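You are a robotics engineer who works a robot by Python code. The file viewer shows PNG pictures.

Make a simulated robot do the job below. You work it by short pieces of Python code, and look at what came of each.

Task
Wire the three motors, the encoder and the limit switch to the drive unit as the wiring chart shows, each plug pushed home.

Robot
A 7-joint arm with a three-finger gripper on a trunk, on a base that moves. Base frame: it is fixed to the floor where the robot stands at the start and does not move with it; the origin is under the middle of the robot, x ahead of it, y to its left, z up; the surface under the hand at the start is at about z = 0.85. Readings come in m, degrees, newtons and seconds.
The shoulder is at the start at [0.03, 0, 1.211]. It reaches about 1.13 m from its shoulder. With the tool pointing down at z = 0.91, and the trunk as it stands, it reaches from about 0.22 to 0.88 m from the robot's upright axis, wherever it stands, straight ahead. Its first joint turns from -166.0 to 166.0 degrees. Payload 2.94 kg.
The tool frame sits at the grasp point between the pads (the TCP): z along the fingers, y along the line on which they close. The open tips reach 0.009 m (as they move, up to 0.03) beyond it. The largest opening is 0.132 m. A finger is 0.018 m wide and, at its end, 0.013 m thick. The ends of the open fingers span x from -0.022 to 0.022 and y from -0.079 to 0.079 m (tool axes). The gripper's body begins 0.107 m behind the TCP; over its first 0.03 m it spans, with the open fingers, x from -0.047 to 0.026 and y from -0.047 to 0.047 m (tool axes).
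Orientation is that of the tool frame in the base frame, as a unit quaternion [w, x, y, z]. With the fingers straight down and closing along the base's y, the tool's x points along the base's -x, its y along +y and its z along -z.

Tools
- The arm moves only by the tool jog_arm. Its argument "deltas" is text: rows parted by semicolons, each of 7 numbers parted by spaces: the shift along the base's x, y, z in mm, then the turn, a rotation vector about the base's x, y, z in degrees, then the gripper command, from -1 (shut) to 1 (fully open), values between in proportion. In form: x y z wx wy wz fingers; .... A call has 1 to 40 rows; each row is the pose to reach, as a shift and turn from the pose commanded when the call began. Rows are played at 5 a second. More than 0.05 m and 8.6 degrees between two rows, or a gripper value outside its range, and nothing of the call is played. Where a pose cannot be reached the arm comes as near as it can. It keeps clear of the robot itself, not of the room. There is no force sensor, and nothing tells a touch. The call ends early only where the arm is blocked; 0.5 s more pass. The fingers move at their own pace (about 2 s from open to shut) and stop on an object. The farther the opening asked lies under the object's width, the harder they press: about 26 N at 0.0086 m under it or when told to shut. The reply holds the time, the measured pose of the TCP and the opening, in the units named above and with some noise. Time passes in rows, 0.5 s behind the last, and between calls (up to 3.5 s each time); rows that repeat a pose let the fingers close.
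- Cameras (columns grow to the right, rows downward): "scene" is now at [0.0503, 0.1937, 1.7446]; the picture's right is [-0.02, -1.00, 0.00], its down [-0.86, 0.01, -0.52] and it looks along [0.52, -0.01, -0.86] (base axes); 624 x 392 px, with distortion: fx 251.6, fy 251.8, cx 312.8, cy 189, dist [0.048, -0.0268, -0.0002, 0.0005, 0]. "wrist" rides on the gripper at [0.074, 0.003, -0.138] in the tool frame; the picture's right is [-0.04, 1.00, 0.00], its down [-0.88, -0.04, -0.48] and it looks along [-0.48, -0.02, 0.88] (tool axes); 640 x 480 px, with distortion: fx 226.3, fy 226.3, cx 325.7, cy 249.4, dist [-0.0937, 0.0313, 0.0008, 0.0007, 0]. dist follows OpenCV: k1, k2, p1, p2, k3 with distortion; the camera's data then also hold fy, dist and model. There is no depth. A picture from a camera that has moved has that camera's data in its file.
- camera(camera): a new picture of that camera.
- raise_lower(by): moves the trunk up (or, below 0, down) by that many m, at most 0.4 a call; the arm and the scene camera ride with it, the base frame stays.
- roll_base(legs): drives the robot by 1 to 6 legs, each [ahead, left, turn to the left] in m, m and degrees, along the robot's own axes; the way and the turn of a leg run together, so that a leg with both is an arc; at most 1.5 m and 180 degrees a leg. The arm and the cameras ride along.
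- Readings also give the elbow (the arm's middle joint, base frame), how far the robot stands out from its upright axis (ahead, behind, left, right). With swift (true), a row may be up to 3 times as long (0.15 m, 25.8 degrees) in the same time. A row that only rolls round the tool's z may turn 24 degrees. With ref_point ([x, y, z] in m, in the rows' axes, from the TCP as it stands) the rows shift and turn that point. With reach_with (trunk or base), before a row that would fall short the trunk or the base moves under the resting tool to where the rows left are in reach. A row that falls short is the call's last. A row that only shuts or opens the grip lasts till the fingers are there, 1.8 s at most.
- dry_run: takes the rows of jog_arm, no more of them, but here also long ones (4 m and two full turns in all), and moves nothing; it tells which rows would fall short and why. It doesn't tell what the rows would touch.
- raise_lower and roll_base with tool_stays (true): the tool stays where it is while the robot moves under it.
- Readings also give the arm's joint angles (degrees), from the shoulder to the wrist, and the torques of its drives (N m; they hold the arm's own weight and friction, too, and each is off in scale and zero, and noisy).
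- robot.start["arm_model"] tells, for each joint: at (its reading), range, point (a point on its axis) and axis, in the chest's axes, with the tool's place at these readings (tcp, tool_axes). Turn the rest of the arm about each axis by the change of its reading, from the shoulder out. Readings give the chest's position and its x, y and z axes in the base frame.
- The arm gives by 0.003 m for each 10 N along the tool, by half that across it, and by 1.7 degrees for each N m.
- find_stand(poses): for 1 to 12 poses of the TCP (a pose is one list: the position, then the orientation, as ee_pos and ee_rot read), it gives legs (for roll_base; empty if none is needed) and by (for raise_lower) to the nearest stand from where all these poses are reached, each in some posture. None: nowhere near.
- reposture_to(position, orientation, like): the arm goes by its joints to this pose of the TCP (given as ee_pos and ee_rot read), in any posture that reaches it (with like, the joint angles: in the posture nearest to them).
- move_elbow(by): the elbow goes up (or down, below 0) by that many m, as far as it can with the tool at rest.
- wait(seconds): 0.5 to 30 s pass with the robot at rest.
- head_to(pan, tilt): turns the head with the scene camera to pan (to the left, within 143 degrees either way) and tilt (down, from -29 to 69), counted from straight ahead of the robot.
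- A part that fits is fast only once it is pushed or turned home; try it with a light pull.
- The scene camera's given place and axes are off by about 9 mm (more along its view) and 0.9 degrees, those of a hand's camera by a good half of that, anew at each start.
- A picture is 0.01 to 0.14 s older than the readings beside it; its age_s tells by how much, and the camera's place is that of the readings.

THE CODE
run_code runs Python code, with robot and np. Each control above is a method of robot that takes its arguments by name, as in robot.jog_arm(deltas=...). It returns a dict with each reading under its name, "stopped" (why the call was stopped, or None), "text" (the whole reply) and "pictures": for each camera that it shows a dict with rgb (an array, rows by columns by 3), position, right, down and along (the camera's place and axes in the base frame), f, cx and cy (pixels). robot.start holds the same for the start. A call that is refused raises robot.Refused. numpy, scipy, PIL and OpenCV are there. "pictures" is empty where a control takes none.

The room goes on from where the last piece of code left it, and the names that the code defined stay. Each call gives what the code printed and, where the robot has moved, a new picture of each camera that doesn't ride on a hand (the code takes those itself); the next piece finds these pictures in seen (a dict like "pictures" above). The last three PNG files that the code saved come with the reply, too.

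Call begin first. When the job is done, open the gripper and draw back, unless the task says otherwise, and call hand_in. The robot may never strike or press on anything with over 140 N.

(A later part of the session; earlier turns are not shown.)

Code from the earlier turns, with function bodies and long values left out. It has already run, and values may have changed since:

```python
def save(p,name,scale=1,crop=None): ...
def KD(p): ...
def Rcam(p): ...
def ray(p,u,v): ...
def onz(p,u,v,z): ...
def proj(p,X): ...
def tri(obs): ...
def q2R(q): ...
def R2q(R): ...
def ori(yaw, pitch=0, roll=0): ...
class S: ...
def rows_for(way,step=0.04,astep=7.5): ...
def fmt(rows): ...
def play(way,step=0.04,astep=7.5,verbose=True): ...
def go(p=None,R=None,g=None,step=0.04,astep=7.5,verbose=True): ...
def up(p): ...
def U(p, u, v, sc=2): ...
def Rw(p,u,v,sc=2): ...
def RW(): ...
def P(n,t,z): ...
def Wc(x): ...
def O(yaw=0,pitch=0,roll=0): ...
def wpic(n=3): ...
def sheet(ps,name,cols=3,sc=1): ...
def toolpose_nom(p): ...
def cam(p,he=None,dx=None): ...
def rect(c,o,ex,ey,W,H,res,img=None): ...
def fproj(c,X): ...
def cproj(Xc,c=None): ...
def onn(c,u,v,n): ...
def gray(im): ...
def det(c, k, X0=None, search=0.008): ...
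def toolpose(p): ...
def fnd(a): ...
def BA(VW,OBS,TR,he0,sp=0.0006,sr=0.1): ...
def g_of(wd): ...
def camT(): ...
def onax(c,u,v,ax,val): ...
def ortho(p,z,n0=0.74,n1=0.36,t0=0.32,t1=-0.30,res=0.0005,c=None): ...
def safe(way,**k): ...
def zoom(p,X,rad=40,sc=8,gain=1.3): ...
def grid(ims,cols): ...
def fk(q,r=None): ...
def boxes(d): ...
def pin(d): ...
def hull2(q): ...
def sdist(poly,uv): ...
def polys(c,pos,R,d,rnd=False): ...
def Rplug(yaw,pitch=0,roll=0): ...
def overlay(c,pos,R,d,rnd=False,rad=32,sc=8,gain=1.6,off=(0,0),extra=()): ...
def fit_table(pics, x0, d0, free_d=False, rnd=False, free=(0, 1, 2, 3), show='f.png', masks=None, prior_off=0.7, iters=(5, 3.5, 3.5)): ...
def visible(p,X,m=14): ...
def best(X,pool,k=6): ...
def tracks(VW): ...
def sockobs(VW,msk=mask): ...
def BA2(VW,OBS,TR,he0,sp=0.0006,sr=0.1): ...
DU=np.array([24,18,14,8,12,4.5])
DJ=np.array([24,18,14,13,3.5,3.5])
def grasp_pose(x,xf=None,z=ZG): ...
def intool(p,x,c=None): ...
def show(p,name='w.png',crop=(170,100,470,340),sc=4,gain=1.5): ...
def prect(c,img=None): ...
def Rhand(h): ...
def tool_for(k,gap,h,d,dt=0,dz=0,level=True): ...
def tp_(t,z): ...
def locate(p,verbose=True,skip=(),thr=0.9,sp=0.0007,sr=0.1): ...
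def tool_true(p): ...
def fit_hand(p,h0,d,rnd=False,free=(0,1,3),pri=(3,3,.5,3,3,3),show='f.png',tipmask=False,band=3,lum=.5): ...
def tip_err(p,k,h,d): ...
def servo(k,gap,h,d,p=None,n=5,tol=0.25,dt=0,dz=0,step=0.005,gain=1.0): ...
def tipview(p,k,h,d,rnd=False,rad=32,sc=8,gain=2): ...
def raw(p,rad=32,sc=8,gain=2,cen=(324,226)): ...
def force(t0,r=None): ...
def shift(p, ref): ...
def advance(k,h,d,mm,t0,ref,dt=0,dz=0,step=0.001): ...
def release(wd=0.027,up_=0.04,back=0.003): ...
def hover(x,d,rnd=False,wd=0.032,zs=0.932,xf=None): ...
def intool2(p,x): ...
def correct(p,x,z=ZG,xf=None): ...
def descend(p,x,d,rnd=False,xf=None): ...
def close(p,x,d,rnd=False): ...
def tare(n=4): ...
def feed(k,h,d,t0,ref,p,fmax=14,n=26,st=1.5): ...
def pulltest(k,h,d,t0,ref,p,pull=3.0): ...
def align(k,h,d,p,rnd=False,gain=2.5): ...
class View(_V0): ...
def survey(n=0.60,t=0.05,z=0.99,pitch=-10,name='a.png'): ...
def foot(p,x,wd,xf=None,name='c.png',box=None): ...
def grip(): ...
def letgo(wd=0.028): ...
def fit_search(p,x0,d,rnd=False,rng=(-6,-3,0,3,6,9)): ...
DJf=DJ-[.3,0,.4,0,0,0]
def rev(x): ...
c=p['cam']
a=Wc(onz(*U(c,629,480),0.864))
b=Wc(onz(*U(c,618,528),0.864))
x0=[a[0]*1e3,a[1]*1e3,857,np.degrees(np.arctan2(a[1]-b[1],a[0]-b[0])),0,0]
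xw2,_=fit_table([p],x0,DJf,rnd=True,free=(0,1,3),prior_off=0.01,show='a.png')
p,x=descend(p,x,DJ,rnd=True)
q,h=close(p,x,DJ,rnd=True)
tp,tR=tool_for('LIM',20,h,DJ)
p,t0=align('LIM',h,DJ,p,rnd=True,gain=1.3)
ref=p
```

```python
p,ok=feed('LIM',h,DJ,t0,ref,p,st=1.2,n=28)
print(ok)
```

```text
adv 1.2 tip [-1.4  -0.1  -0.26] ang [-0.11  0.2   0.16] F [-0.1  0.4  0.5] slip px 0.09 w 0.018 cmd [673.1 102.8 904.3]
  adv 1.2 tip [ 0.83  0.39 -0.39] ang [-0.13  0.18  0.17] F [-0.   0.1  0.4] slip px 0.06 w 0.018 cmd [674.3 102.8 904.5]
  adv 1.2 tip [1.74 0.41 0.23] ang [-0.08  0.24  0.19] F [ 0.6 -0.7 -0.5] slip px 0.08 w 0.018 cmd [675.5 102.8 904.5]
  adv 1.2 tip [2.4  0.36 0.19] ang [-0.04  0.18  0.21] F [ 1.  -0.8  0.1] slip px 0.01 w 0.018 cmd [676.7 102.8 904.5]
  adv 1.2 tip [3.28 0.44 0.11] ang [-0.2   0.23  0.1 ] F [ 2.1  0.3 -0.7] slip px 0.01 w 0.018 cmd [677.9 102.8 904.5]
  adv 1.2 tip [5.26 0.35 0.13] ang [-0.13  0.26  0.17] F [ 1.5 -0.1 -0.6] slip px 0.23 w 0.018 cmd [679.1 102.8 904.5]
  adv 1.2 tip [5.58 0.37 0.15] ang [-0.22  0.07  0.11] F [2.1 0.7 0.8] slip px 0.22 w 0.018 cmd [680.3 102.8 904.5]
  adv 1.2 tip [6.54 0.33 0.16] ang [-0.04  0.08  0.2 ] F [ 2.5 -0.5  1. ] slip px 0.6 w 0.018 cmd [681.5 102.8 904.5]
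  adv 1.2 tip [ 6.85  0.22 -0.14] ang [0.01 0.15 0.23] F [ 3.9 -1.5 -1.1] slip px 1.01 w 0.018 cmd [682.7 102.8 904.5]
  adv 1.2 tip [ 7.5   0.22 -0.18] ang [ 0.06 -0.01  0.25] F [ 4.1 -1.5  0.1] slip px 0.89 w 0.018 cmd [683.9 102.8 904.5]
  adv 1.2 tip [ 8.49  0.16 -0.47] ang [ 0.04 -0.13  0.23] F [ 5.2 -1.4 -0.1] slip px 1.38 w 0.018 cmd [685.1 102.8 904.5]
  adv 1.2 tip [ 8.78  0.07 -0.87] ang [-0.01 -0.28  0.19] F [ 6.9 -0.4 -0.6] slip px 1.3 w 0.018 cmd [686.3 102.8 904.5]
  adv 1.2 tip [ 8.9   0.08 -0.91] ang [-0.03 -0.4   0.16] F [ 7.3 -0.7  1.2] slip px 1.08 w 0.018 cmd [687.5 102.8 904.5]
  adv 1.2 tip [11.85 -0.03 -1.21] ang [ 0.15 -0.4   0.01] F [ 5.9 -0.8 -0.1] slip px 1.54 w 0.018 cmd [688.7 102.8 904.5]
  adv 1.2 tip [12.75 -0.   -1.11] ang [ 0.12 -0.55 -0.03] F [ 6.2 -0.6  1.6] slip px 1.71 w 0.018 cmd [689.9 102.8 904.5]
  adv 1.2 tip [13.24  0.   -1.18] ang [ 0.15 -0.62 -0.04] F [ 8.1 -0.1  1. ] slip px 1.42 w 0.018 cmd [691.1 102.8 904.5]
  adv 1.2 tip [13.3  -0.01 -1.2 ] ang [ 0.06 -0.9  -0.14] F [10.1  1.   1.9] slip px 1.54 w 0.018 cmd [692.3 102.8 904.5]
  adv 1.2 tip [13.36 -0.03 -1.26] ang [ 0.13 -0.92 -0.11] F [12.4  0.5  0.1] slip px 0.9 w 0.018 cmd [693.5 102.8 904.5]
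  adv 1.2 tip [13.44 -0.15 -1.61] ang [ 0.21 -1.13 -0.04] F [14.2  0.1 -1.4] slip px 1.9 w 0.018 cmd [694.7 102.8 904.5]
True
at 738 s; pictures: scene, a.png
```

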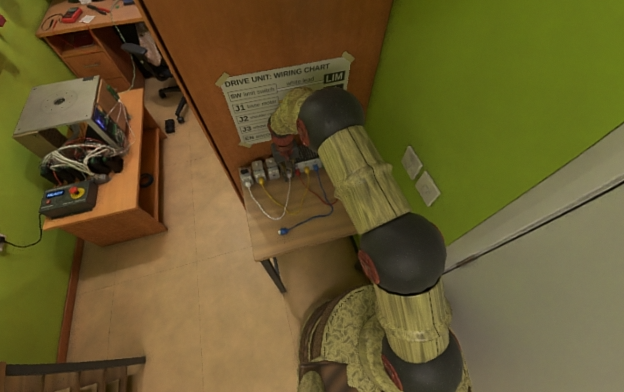

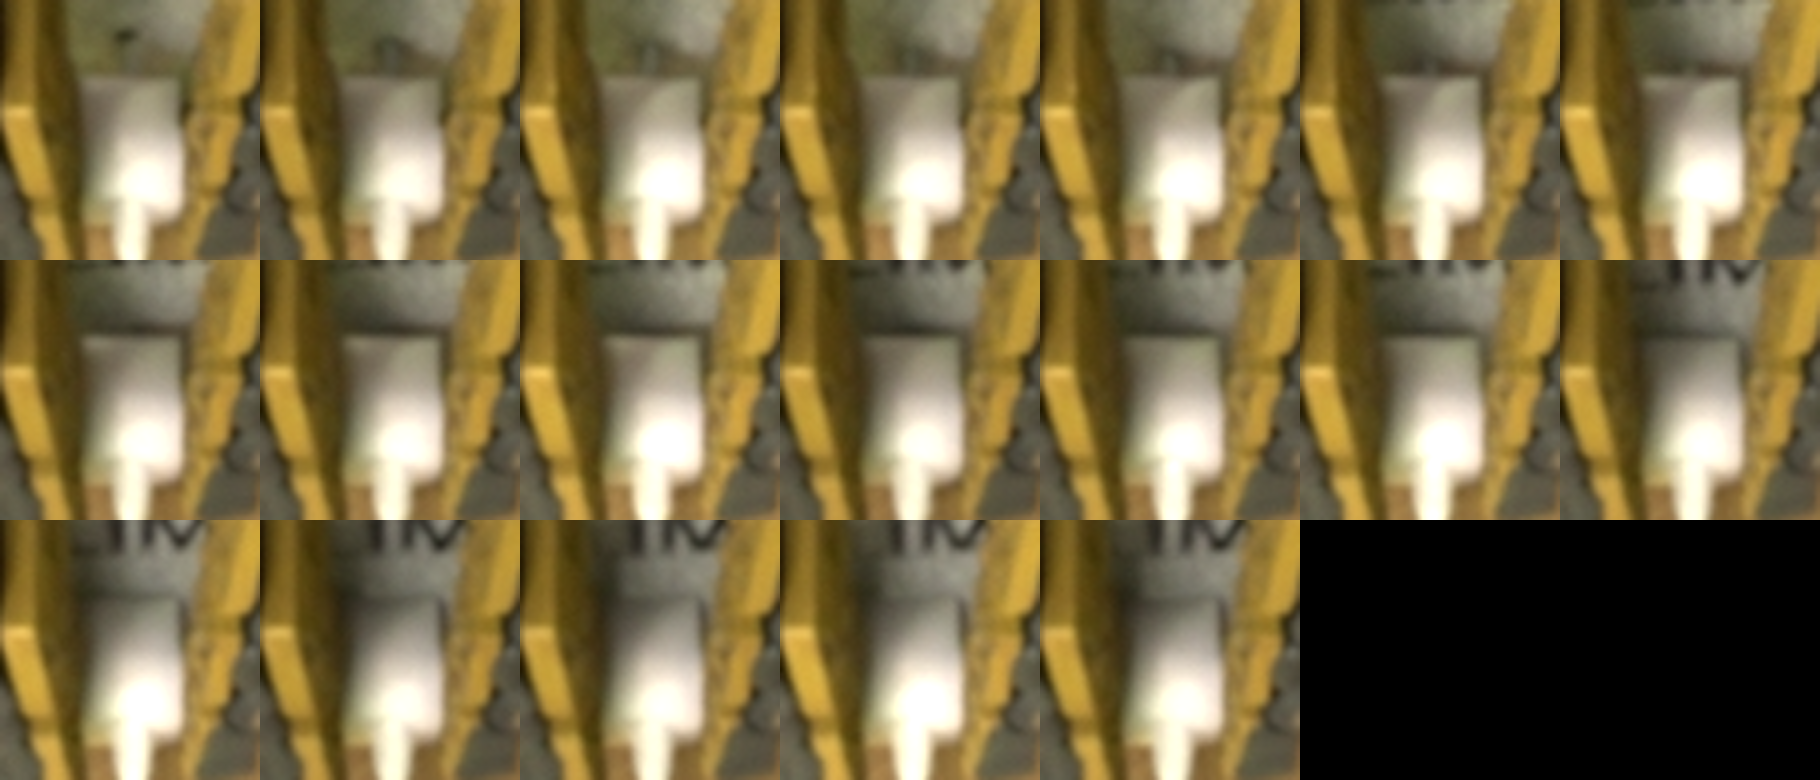

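```python
p,held=pulltest('LIM',h,DJ,t0,ref,p); print(held)
```

```text
adv -7.0 tip [13.37 -0.11 -1.46] ang [ 0.08 -0.49 -0.13] F [2.6 0.8 3.4] slip px 1.51 w 0.018 cmd [687.7 102.8 904.5]
  adv -1.0 tip [13.34 -0.15 -1.32] ang [ 0.1  -0.24 -0.06] F [0.2 0.6 3.8] slip px 2.07 w 0.018 cmd [686.7 102.8 904.5]
  adv -1.0 tip [13.31 -0.2  -1.1 ] ang [ 0.04 -0.05 -0.05] F [-2.   0.7  4.1] slip px 2.4 w 0.018 cmd [685.7 102.8 904.5]
  adv -1.0 tip [13.24 -0.14 -0.64] ang [ 0.04  0.11 -0.  ] F [-4.6 -0.2  4.6] slip px 2.04 w 0.018 cmd [684.7 102.8 904.5]
pull -4.6 held True
  adv 6.2 tip [13.35 -0.2  -0.73] ang [ 0.08 -0.77 -0.04] F [ 7.8 -0.1  3.4] slip px 2.0 w 0.018 cmd [690.9 102.8 904.5]
  adv -4.3 tip [13.41 -0.19 -0.68] ang [ 0.07 -0.25 -0.02] F [0.7 0.1 4.1] slip px 1.57 w 0.018 cmd [686.6 102.8 904.5]
True
at 745 s; pictures: scene
```

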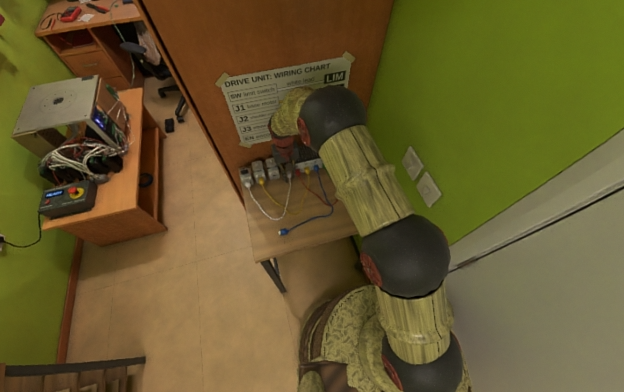

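```python
release(0.025); m1=survey(0.57,0.1,1.0)
```

```text
t 748.7 pos [0.6229, 0.2739, 0.945] err mm [ 0.6 -3.7  0.5] rot err [ 0.24 -0.08  0.04] w 0.0248
  q [-24.5, 32.6, 28.1, 76.7, 0.4, 42.3, 8.8] elbow [0.3594 0.0457 1.4942]
t 750.4 pos [0.5257, 0.2437, 1.0004] err mm [ 2.6 -3.7  0.4] rot err [-0.01 -0.27 -0.01] w 0.1322
  q [-25.3, 22.0, 28.7, 87.2, 2.1, 51.4, 8.4] elbow [0.3083 0.0417 1.5482]
  loc n=13 rms 0.15 dx [-0.25  0.42 -0.15] [-0.05  0.02  0.08]
at 752 s; pictures: scene, a.png
```

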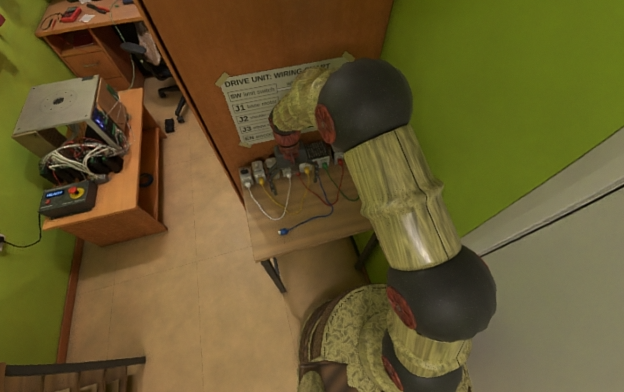

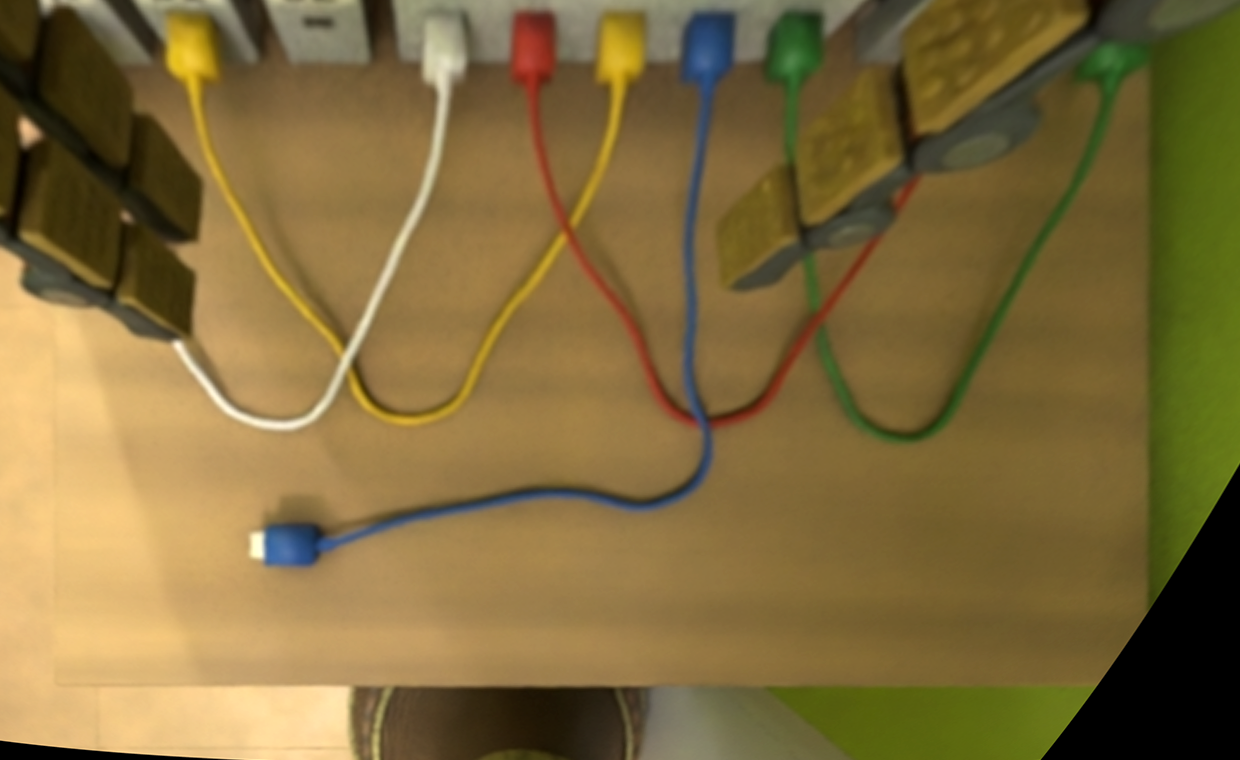

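```python
x=fit_table([m1],[467,187,857,89,0,0],DU,free=(0,1,3),prior_off=0.01)
print(x)
```

```text
pose [467.82 186.23 857.    89.87   0.     0.  ] dims [24.  18.  14.   8.  12.   4.5] rms 1.27 off [[-0.0, 0.0]]
(array([467.8195, 186.2321, 857.    ,  89.8745,   0.    ,   0.    ]), array([24. , 18. , 14. ,  8. , 12. ,  4.5]))
at 752 s; pictures: f.png
```

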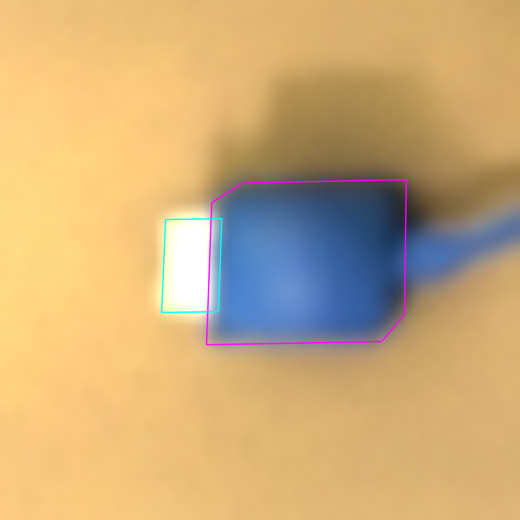

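```python
x=x[0]
save(foot(m1,x,0.032),'c.png')
gp,gR=grasp_pose(x); print(Wc(gp))
q=gp.copy(); q[2]=1.0
safe([(S.p,S.R,g_of(0.032)),(q,gR,g_of(0.032))],step=0.03)
p,x=hover(x,DU)
```

```text
[0.4675 0.1624 0.8818]
t 757.0 pos [0.4105, 0.2767, 1.0017] err mm [ 2.8 -3.8  1.7] rot err [-0.18  0.14  0.04] w 0.0319
  q [-36.0, 6.1, 35.5, 104.7, -0.1, 33.7, -69.2] elbow [0.221  0.0643 1.5947]
t 758.0 pos [0.4099, 0.276, 0.9324] err mm [ 2.2 -4.5  0.4] rot err [0.21 0.27 0.13] w 0.0319
  q [-35.9, 11.8, 39.6, 102.8, 0.8, 25.7, -70.1] elbow [0.2598 0.0784 1.5577]
t 759.7 pos [0.4094, 0.2779, 0.9021] err mm [ 1.7 -2.6  0.3] rot err [0.21 0.27 0.13] w 0.0319
  q [-35.9, 14.9, 41.1, 101.2, 0.9, 22.7, -70.2] elbow [0.2755 0.0852 1.5382]
no landmarks
pose [466.92 186.45 857.    89.91   0.     0.  ] dims [24.  18.  14.   8.  12.   4.5] rms 1.49 off [[0.0, -0.0]]
(array([-27.1 ,  -0.35,  44.44]), array([0.26, 0.21, 0.04])) 0.0319 [0.4667 0.1592 0.9013]
at 760 s; pictures: scene, c.png, f.png, w.png
```

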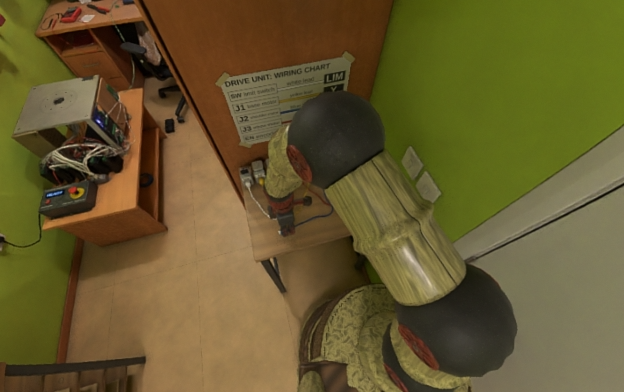

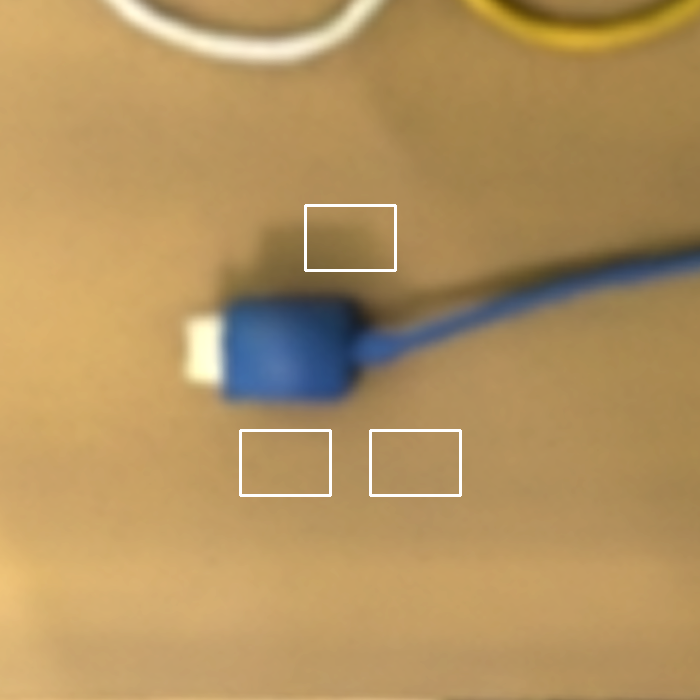

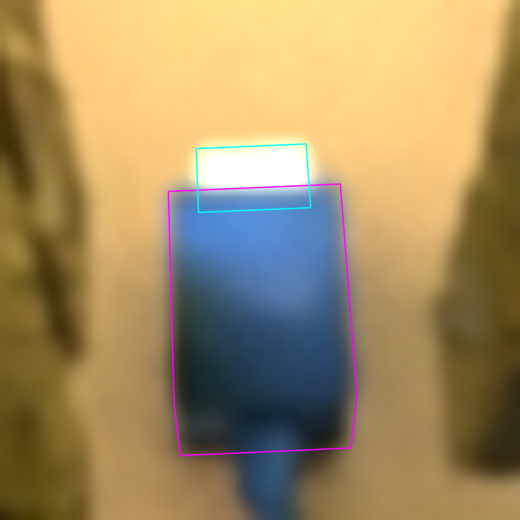

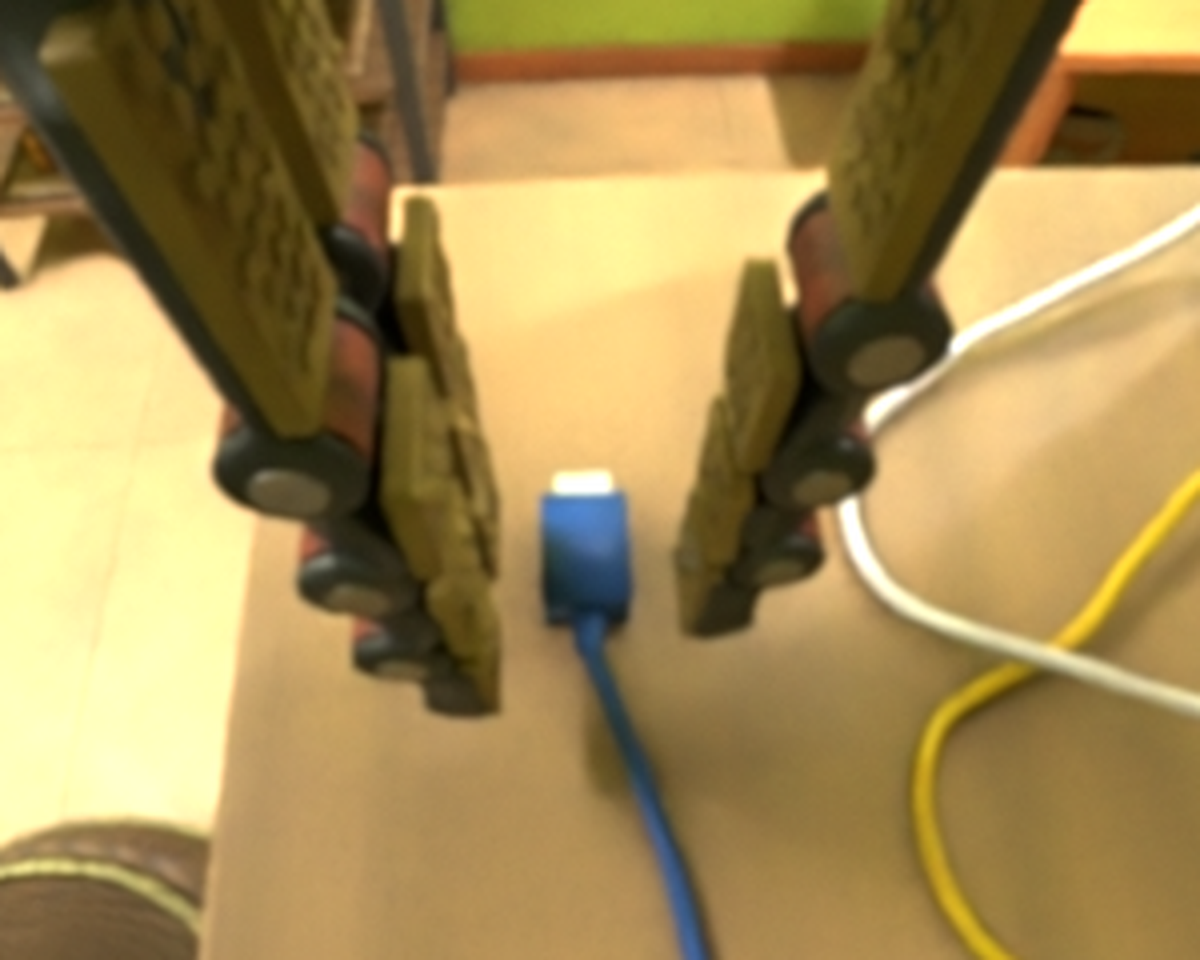

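```python
p,x=descend(p,x,DU); q,h=close(p,x,DU); print(h); show(q)
```

```text
t 761.3 pos [0.4092, 0.2816, 0.8818] err mm [ 2.5 -2.2 -0.5] rot err [0.31 0.17 0.17] w 0.0319
  q [-36.4, 16.9, 42.1, 100.0, 0.1, 20.5, -68.9] elbow [0.2865 0.0892 1.5253]
no landmarks
pose [466.99 187.1  857.    90.22   0.     0.  ] dims [24.  18.  14.   8.  12.   4.5] rms 1.29 off [[0.0, -0.0]]
(array([-24.25,   0.63,  25.17]), array([-0.14,  0.08, -0.29])) 0.0319 [0.4675 0.1628 0.8821] F [-0.1 -0.6 -1.1]
no landmarks
pose [466.45 187.02 857.    90.19   0.     0.  ] dims [24.  18.  14.   8.  12.   4.5] rms 1.37 off [[0.0, -0.0]]
(array([-24.39,  -0.42,  24.4 ]), array([ 0.04, -0.36, -0.3 ])) 0.0319 [0.466  0.1628 0.8816] F [-0.6  0.3 -0.4]
no landmarks
pose [468.39 186.82 857.    90.52   0.     0.  ] dims [24.  18.  14.   8.  12.   4.5] rms 1.19 off [[0.0, -0.0]]
(array([-23.15,  -0.35,  24.81]), array([-0.14,  0.01, -0.06])) 0.0319 [0.4682 0.1637 0.8818] F [-0.6  0.2 -0.4]
no landmarks
no landmarks
no landmarks
zs [np.float64(24.81), np.float64(25.11), np.float64(25.31), np.float64(25.49)] w 0.018 cmd z 0.882167840535458
  hand [-23.99  -0.3   25.18   0.     0.     0.  ] rms 2.35
[-23.9906  -0.3     25.18     0.       0.       0.    ]
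at 769 s; pictures: scene, f.png, w.png
```

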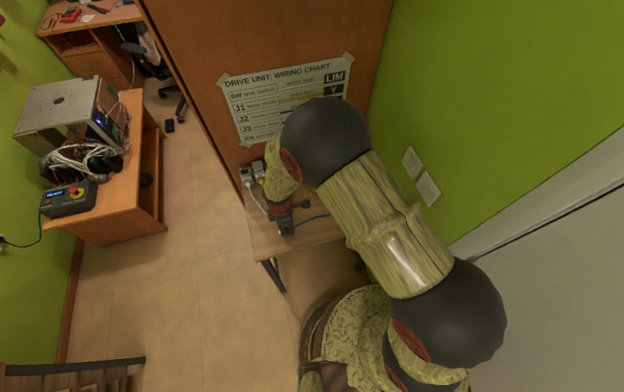

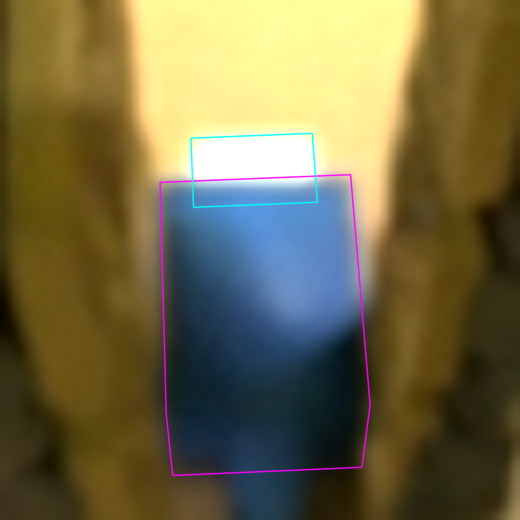

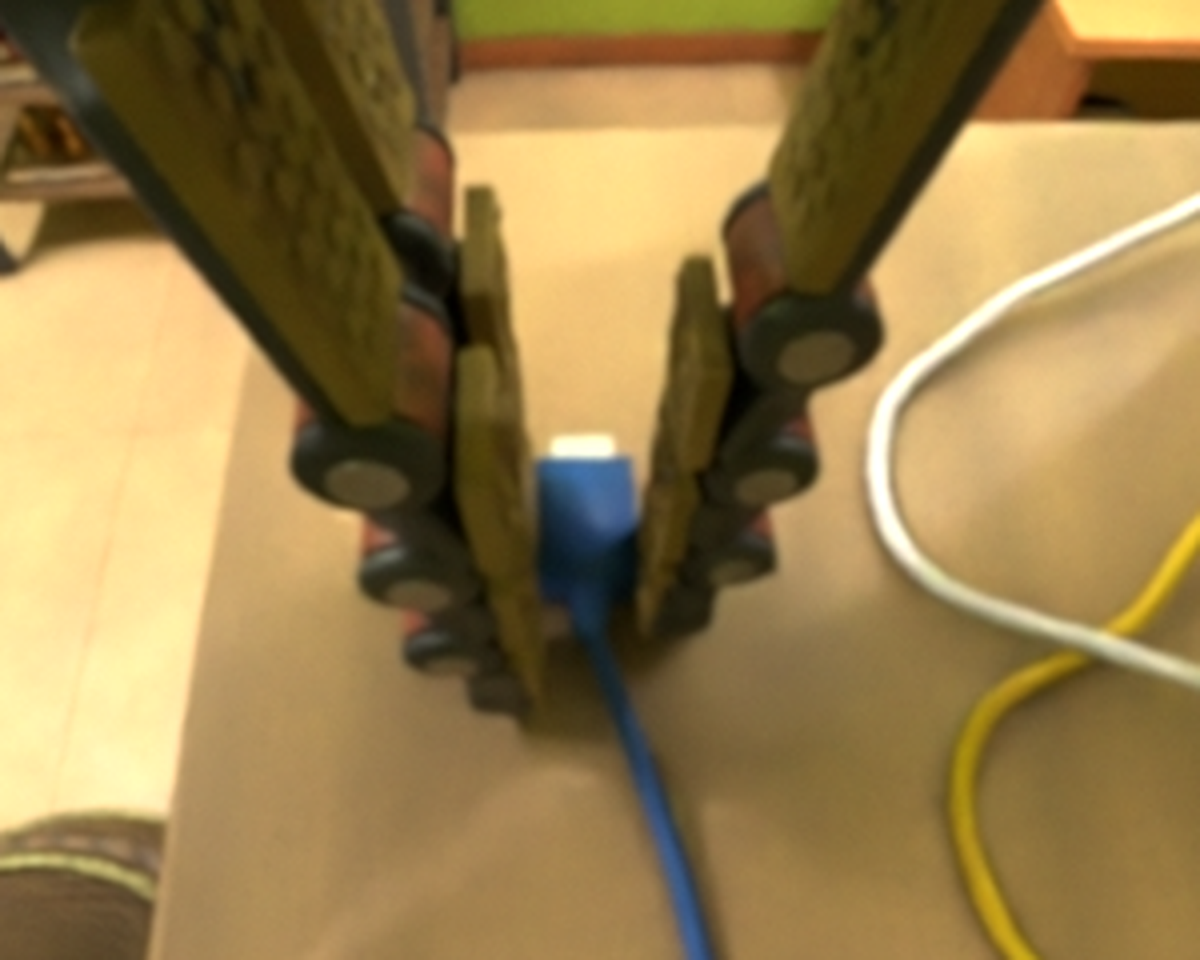

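```python
c0=Wc(S.p)
tp,tR=tool_for('J2',18,h,DU); print(Wc(tp))
a=P(c0[0]+0.005,c0[1]-0.01,0.94)
b=P(0.53,0.125,0.965)
c=P(0.60,0.145,0.96)
d_=tp+[0,0,0.04]
safe([(a,O(90),-1,0.012),(b,O(45),-1,0.015),(c,O(5),-1,0.015),(d_,tR,-1,0.012),(tp,tR,-1,0.008)],step=0.015)
p=locate(wpic()); print(tip_err(p,'J2',h,DU)); h2=fit_hand(p,h,DU,False,free=(0,1),show='f.png'); show(p)
```

```text
[0.6623 0.1563 0.9052]
t 774.7 pos [0.5996, 0.3213, 0.9064] err mm [ 2.4 -4.9  1.2] rot err [ 0.26 -0.2   0.04] w 0.018
  q [-29.4, 35.2, 30.0, 75.0, 0.1, 39.2, 13.9] elbow [0.3682 0.0799 1.4686]
  loc n=8 rms 0.08 dx [ 0.37 -0.36  0.39] [-0.04 -0.01  0.02] 
(array([-17.1175,  -4.4981,   0.5406]), array([0.1372, 0.2175, 0.0963]))
  hand [-23.93  -0.26  25.18   0.     0.     0.  ] rms 1.44
at 775 s; pictures: scene, f.png, w.png
```

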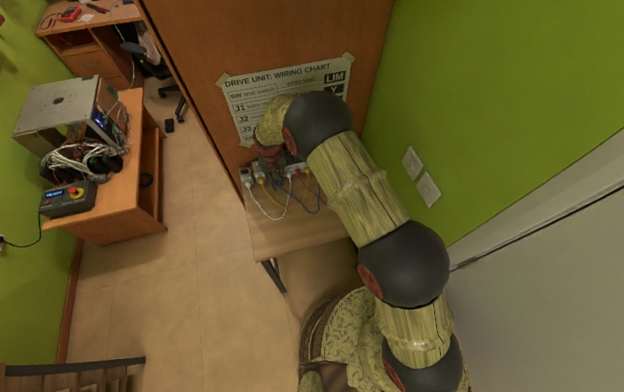

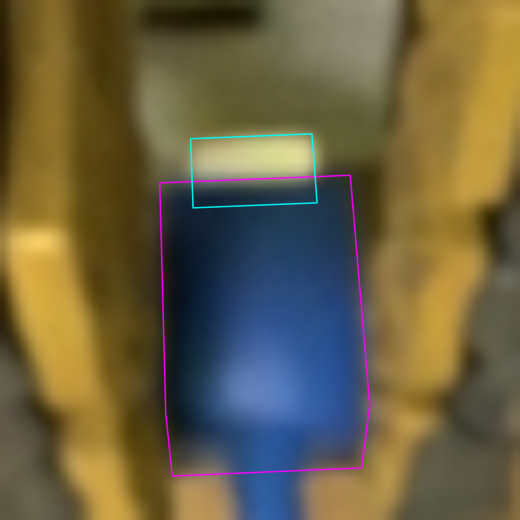

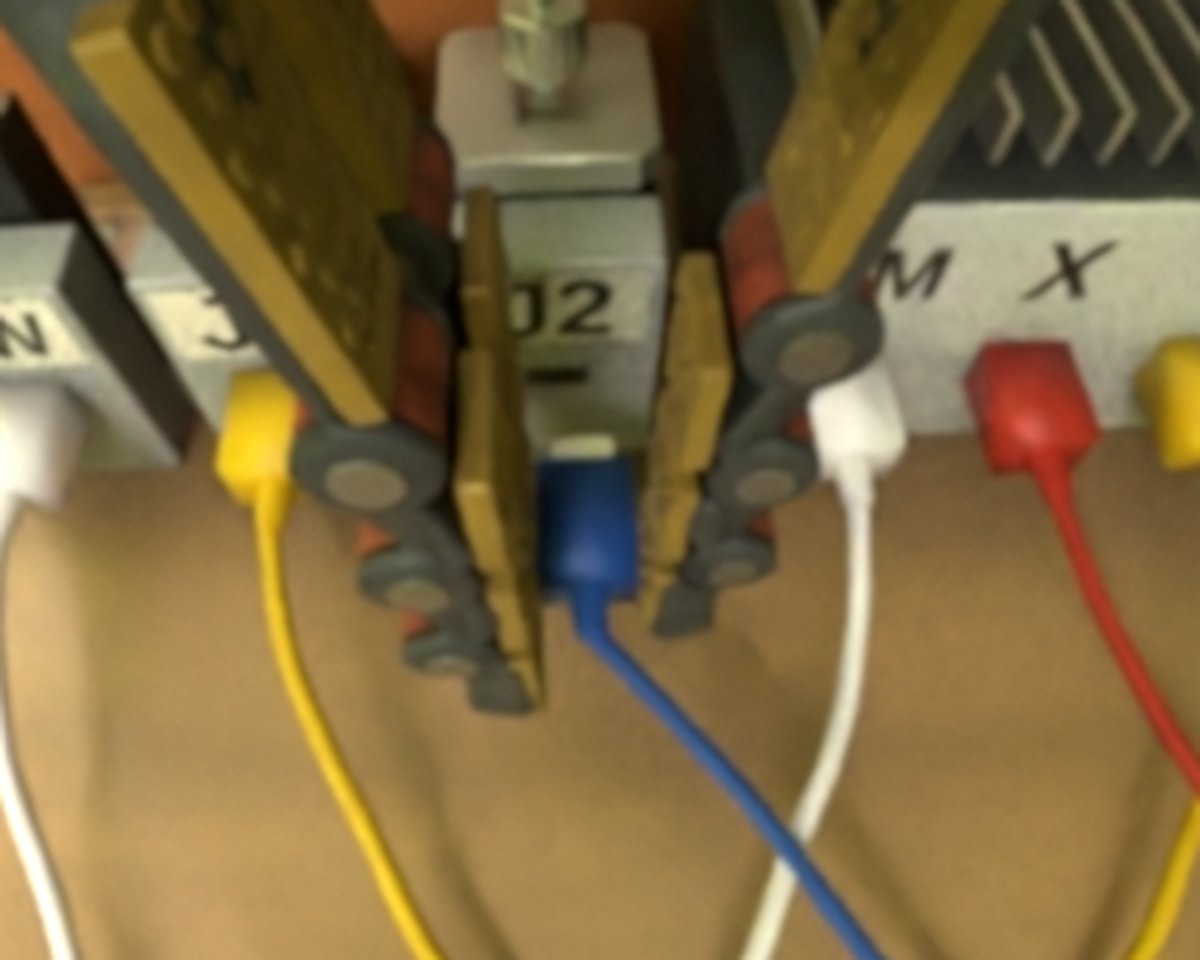

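```python
p,t0=align('J2',h,DU,p,gain=1.6); ref=p
```

```text
tip [-17.12  -4.5    0.54] ang [0.14 0.22 0.1 ] tq [0.97, -43.42, -23.5, -9.1, 0.16, -0.02, -0.12]
  tip [-7.23  0.1   0.69] ang [0.14 0.21 0.11] tq [0.53, -43.29, -25.16, -9.84, 0.13, -0.05, 0.14]
  tip [-7.23  0.1   0.69] ang [0.14 0.21 0.11] tq [0.53, -43.29, -25.16, -9.84, 0.13, -0.05, 0.14]
  tip [-4.63 -0.46 -0.9 ] ang [0.14 0.24 0.09] tq [0.37, -43.42, -24.14, -9.86, 0.1, -0.08, 0.05]
  tip [-2.79  0.48  0.55] ang [0.13 0.22 0.1 ] tq [0.39, -43.35, -23.94, -9.99, 0.21, -0.02, 0.06]
  tip [-3.65  0.71 -0.49] ang [0.14 0.2  0.13] tq [0.69, -43.35, -23.65, -9.52, 0.17, -0.06, 0.14]
  tip [-2.85 -0.41  0.39] ang [0.13 0.19 0.08] tq [0.95, -43.39, -23.73, -9.7, 0.14, -0.1, 0.08]
  tip [-3.5   0.72 -0.59] ang [0.11 0.19 0.1 ] tq [0.78, -44.0, -23.82, -10.01, 0.19, -0.05, 0.09]
at 784 s; pictures: scene, b.png
```

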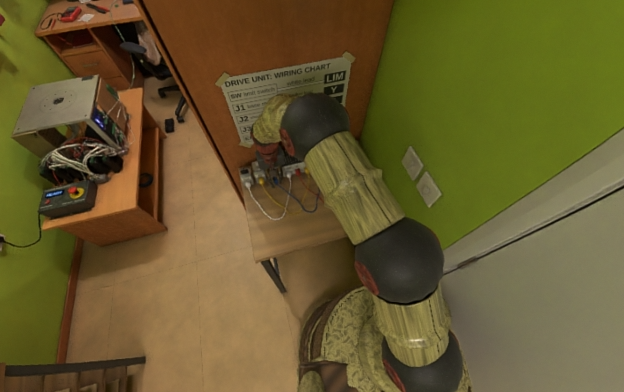

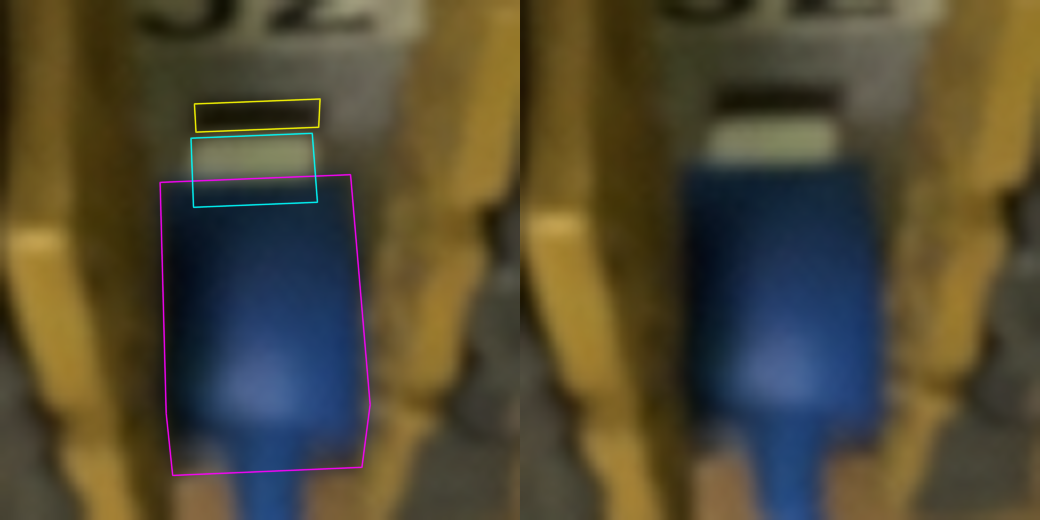

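```python
p,ok=feed('J2',h,DU,t0,ref,p,st=1.2,n=26); print(ok)
```

```text
adv 1.2 tip [-2.01  0.41  0.37] ang [0.13 0.19 0.12] F [ 0.1  0.9 -0.2] slip px -0.02 w 0.018 cmd [676.9 160.1 904.9]
  adv 1.2 tip [-0.64 -0.35 -0.79] ang [0.12 0.21 0.1 ] F [0.5 0.4 0.2] slip px -0.16 w 0.018 cmd [678.1 159.8 904.7]
  adv 1.2 tip [ 0.17 -0.    0.25] ang [0.15 0.   0.06] F [-0.   0.5  3.6] slip px -0.08 w 0.018 cmd [679.3 160.  905.1]
  adv 1.2 tip [ 0.73 -0.3   0.2 ] ang [ 0.17 -0.1   0.06] F [1.8 0.  3.8] slip px -0.04 w 0.018 cmd [680.5 160.  905.1]
  adv 1.2 tip [ 1.6  -0.04  0.19] ang [ 0.14 -0.12  0.04] F [2.5 0.2 4.4] slip px -0.14 w 0.018 cmd [681.7 160.  905.1]
  adv 1.2 tip [ 2.39 -0.19  0.09] ang [ 0.08 -0.27  0.01] F [4.8 0.2 3.5] slip px -0.19 w 0.018 cmd [682.9 160.  905.1]
  adv 1.2 tip [ 3.34 -0.11  0.09] ang [ 0.1  -0.29  0.01] F [6.1 0.3 3.9] slip px -0.15 w 0.018 cmd [684.1 160.  905.1]
  adv 1.2 tip [ 3.35 -0.1   0.09] ang [ 0.1  -0.29  0.01] F [6.  0.2 4.3] slip px -0.17 w 0.018 cmd [685.3 160.  905.1]
  adv 1.2 tip [ 4.42 -0.07  0.07] ang [ 0.09 -0.5   0.01] F [8.3 0.  3.7] slip px -0.72 w 0.018 cmd [686.5 160.  905.1]
  adv 1.2 tip [ 6.77 -0.03 -0.03] ang [ 0.   -0.39 -0.01] F [6.5 0.3 4.2] slip px -1.06 w 0.018 cmd [687.7 160.  905.1]
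  adv 1.2 tip [ 7.55 -0.06  0.08] ang [ 0.09 -0.38  0.04] F [7.2 0.1 4.1] slip px -0.56 w 0.018 cmd [688.9 160.  905.1]
  adv 1.2 tip [ 8.28  0.02 -0.15] ang [ 0.11 -0.32  0.1 ] F [7.8 0.4 0.8] slip px -0.45 w 0.018 cmd [690.1 160.  905.1]
  adv 1.2 tip [ 8.31  0.03 -0.14] ang [ 0.11 -0.4   0.06] F [7.9 0.4 3.3] slip px -0.52 w 0.018 cmd [691.3 160.  905.1]
  adv 1.2 tip [ 8.31  0.05 -0.08] ang [ 0.09 -0.47 -0.  ] F [9.6 0.3 3.1] slip px -0.53 w 0.018 cmd [692.5 160.  905.1]
  adv 1.2 tip [ 8.34  0.04 -0.22] ang [ 0.19 -0.85  0.07] F [13.8  0.3  2.3] slip px -0.48 w 0.018 cmd [693.7 160.  905.1]
  adv 1.2 tip [ 8.6  -0.03 -0.49] ang [ 0.23 -0.89  0.07] F [15.6  0.1  3.4] slip px -0.5 w 0.018 cmd [694.9 160.  905.1]
True
at 803 s; pictures: scene, a.png
```

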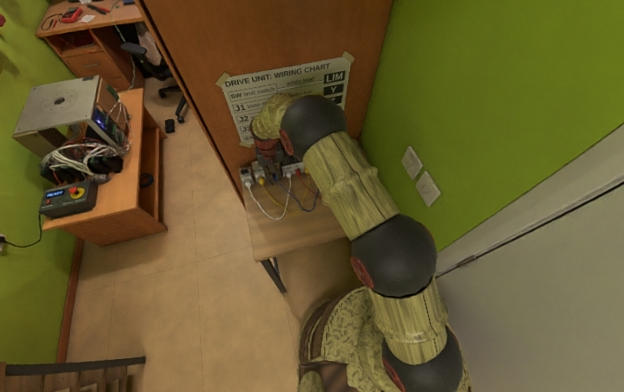

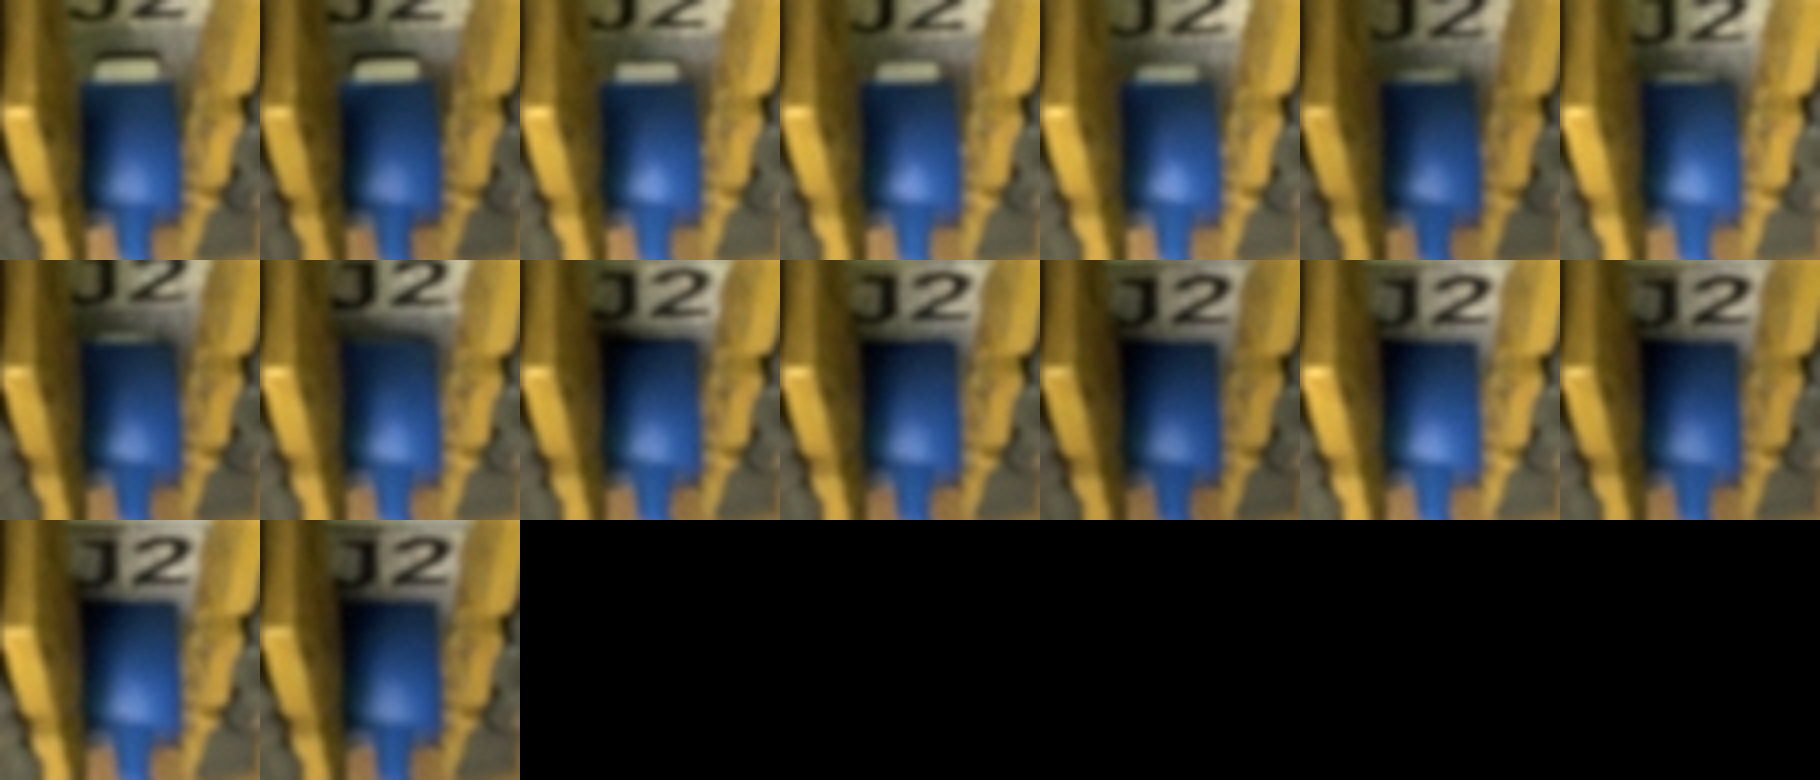

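```python
p,held=pulltest('J2',h,DU,t0,ref,p); print(held)
if held:
    release(0.026); m1=survey(0.57,0.1,1.0)
```

```text
adv -7.8 tip [ 8.62 -0.03 -0.4 ] ang [0.18 0.   0.16] F [ 1.9 -0.9  4.3] slip px -0.56 w 0.018 cmd [687.1 160.  905.1]
  adv -1.0 tip [ 8.61 -0.03 -0.38] ang [0.18 0.03 0.18] F [ 1.2 -1.6  4.5] slip px -0.6 w 0.018 cmd [686.1 160.  905.1]
  adv -1.0 tip [ 8.57 -0.09 -0.3 ] ang [0.17 0.25 0.2 ] F [-2.5 -1.1  6. ] slip px -0.43 w 0.018 cmd [685.1 160.  905.1]
  adv -1.0 tip [ 8.53 -0.09 -0.21] ang [0.19 0.42 0.2 ] F [-5.4 -1.6  5.2] slip px -0.47 w 0.018 cmd [684.1 160.  905.1]
pull -5.4 held True
  adv 6.7 tip [ 8.54 -0.03 -0.22] ang [ 0.28 -0.35  0.17] F [ 6.8 -1.9  3.5] slip px -0.52 w 0.018 cmd [690.8 160.  905.1]
  adv -3.8 tip [ 8.55 -0.02 -0.17] ang [ 0.16 -0.04  0.12] F [ 2.4 -0.4  4.1] slip px -0.48 w 0.018 cmd [687.  160.  905.1]
True
t 813.2 pos [0.6087, 0.3309, 0.9459] err mm [ 1.2 -2.   0.8] rot err [0.11 0.02 0.15] w 0.026
  q [-29.6, 34.0, 27.8, 73.9, 0.1, 44.0, 13.9] elbow [0.36   0.078  1.4842]
t 814.5 pos [0.5273, 0.2456, 1.0002] err mm [ 4.2 -1.8  0.2] rot err [ 0.11 -0.14  0.21] w 0.1013
  q [-25.3, 21.9, 29.4, 86.3, 2.2, 51.7, 8.3] elbow [0.3098 0.0431 1.546 ]
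  loc n=12 rms 0.16 dx [-0.26  0.1   0.18] [-0.09  0.01  0.08]
at 816 s; pictures: scene, a.png
```

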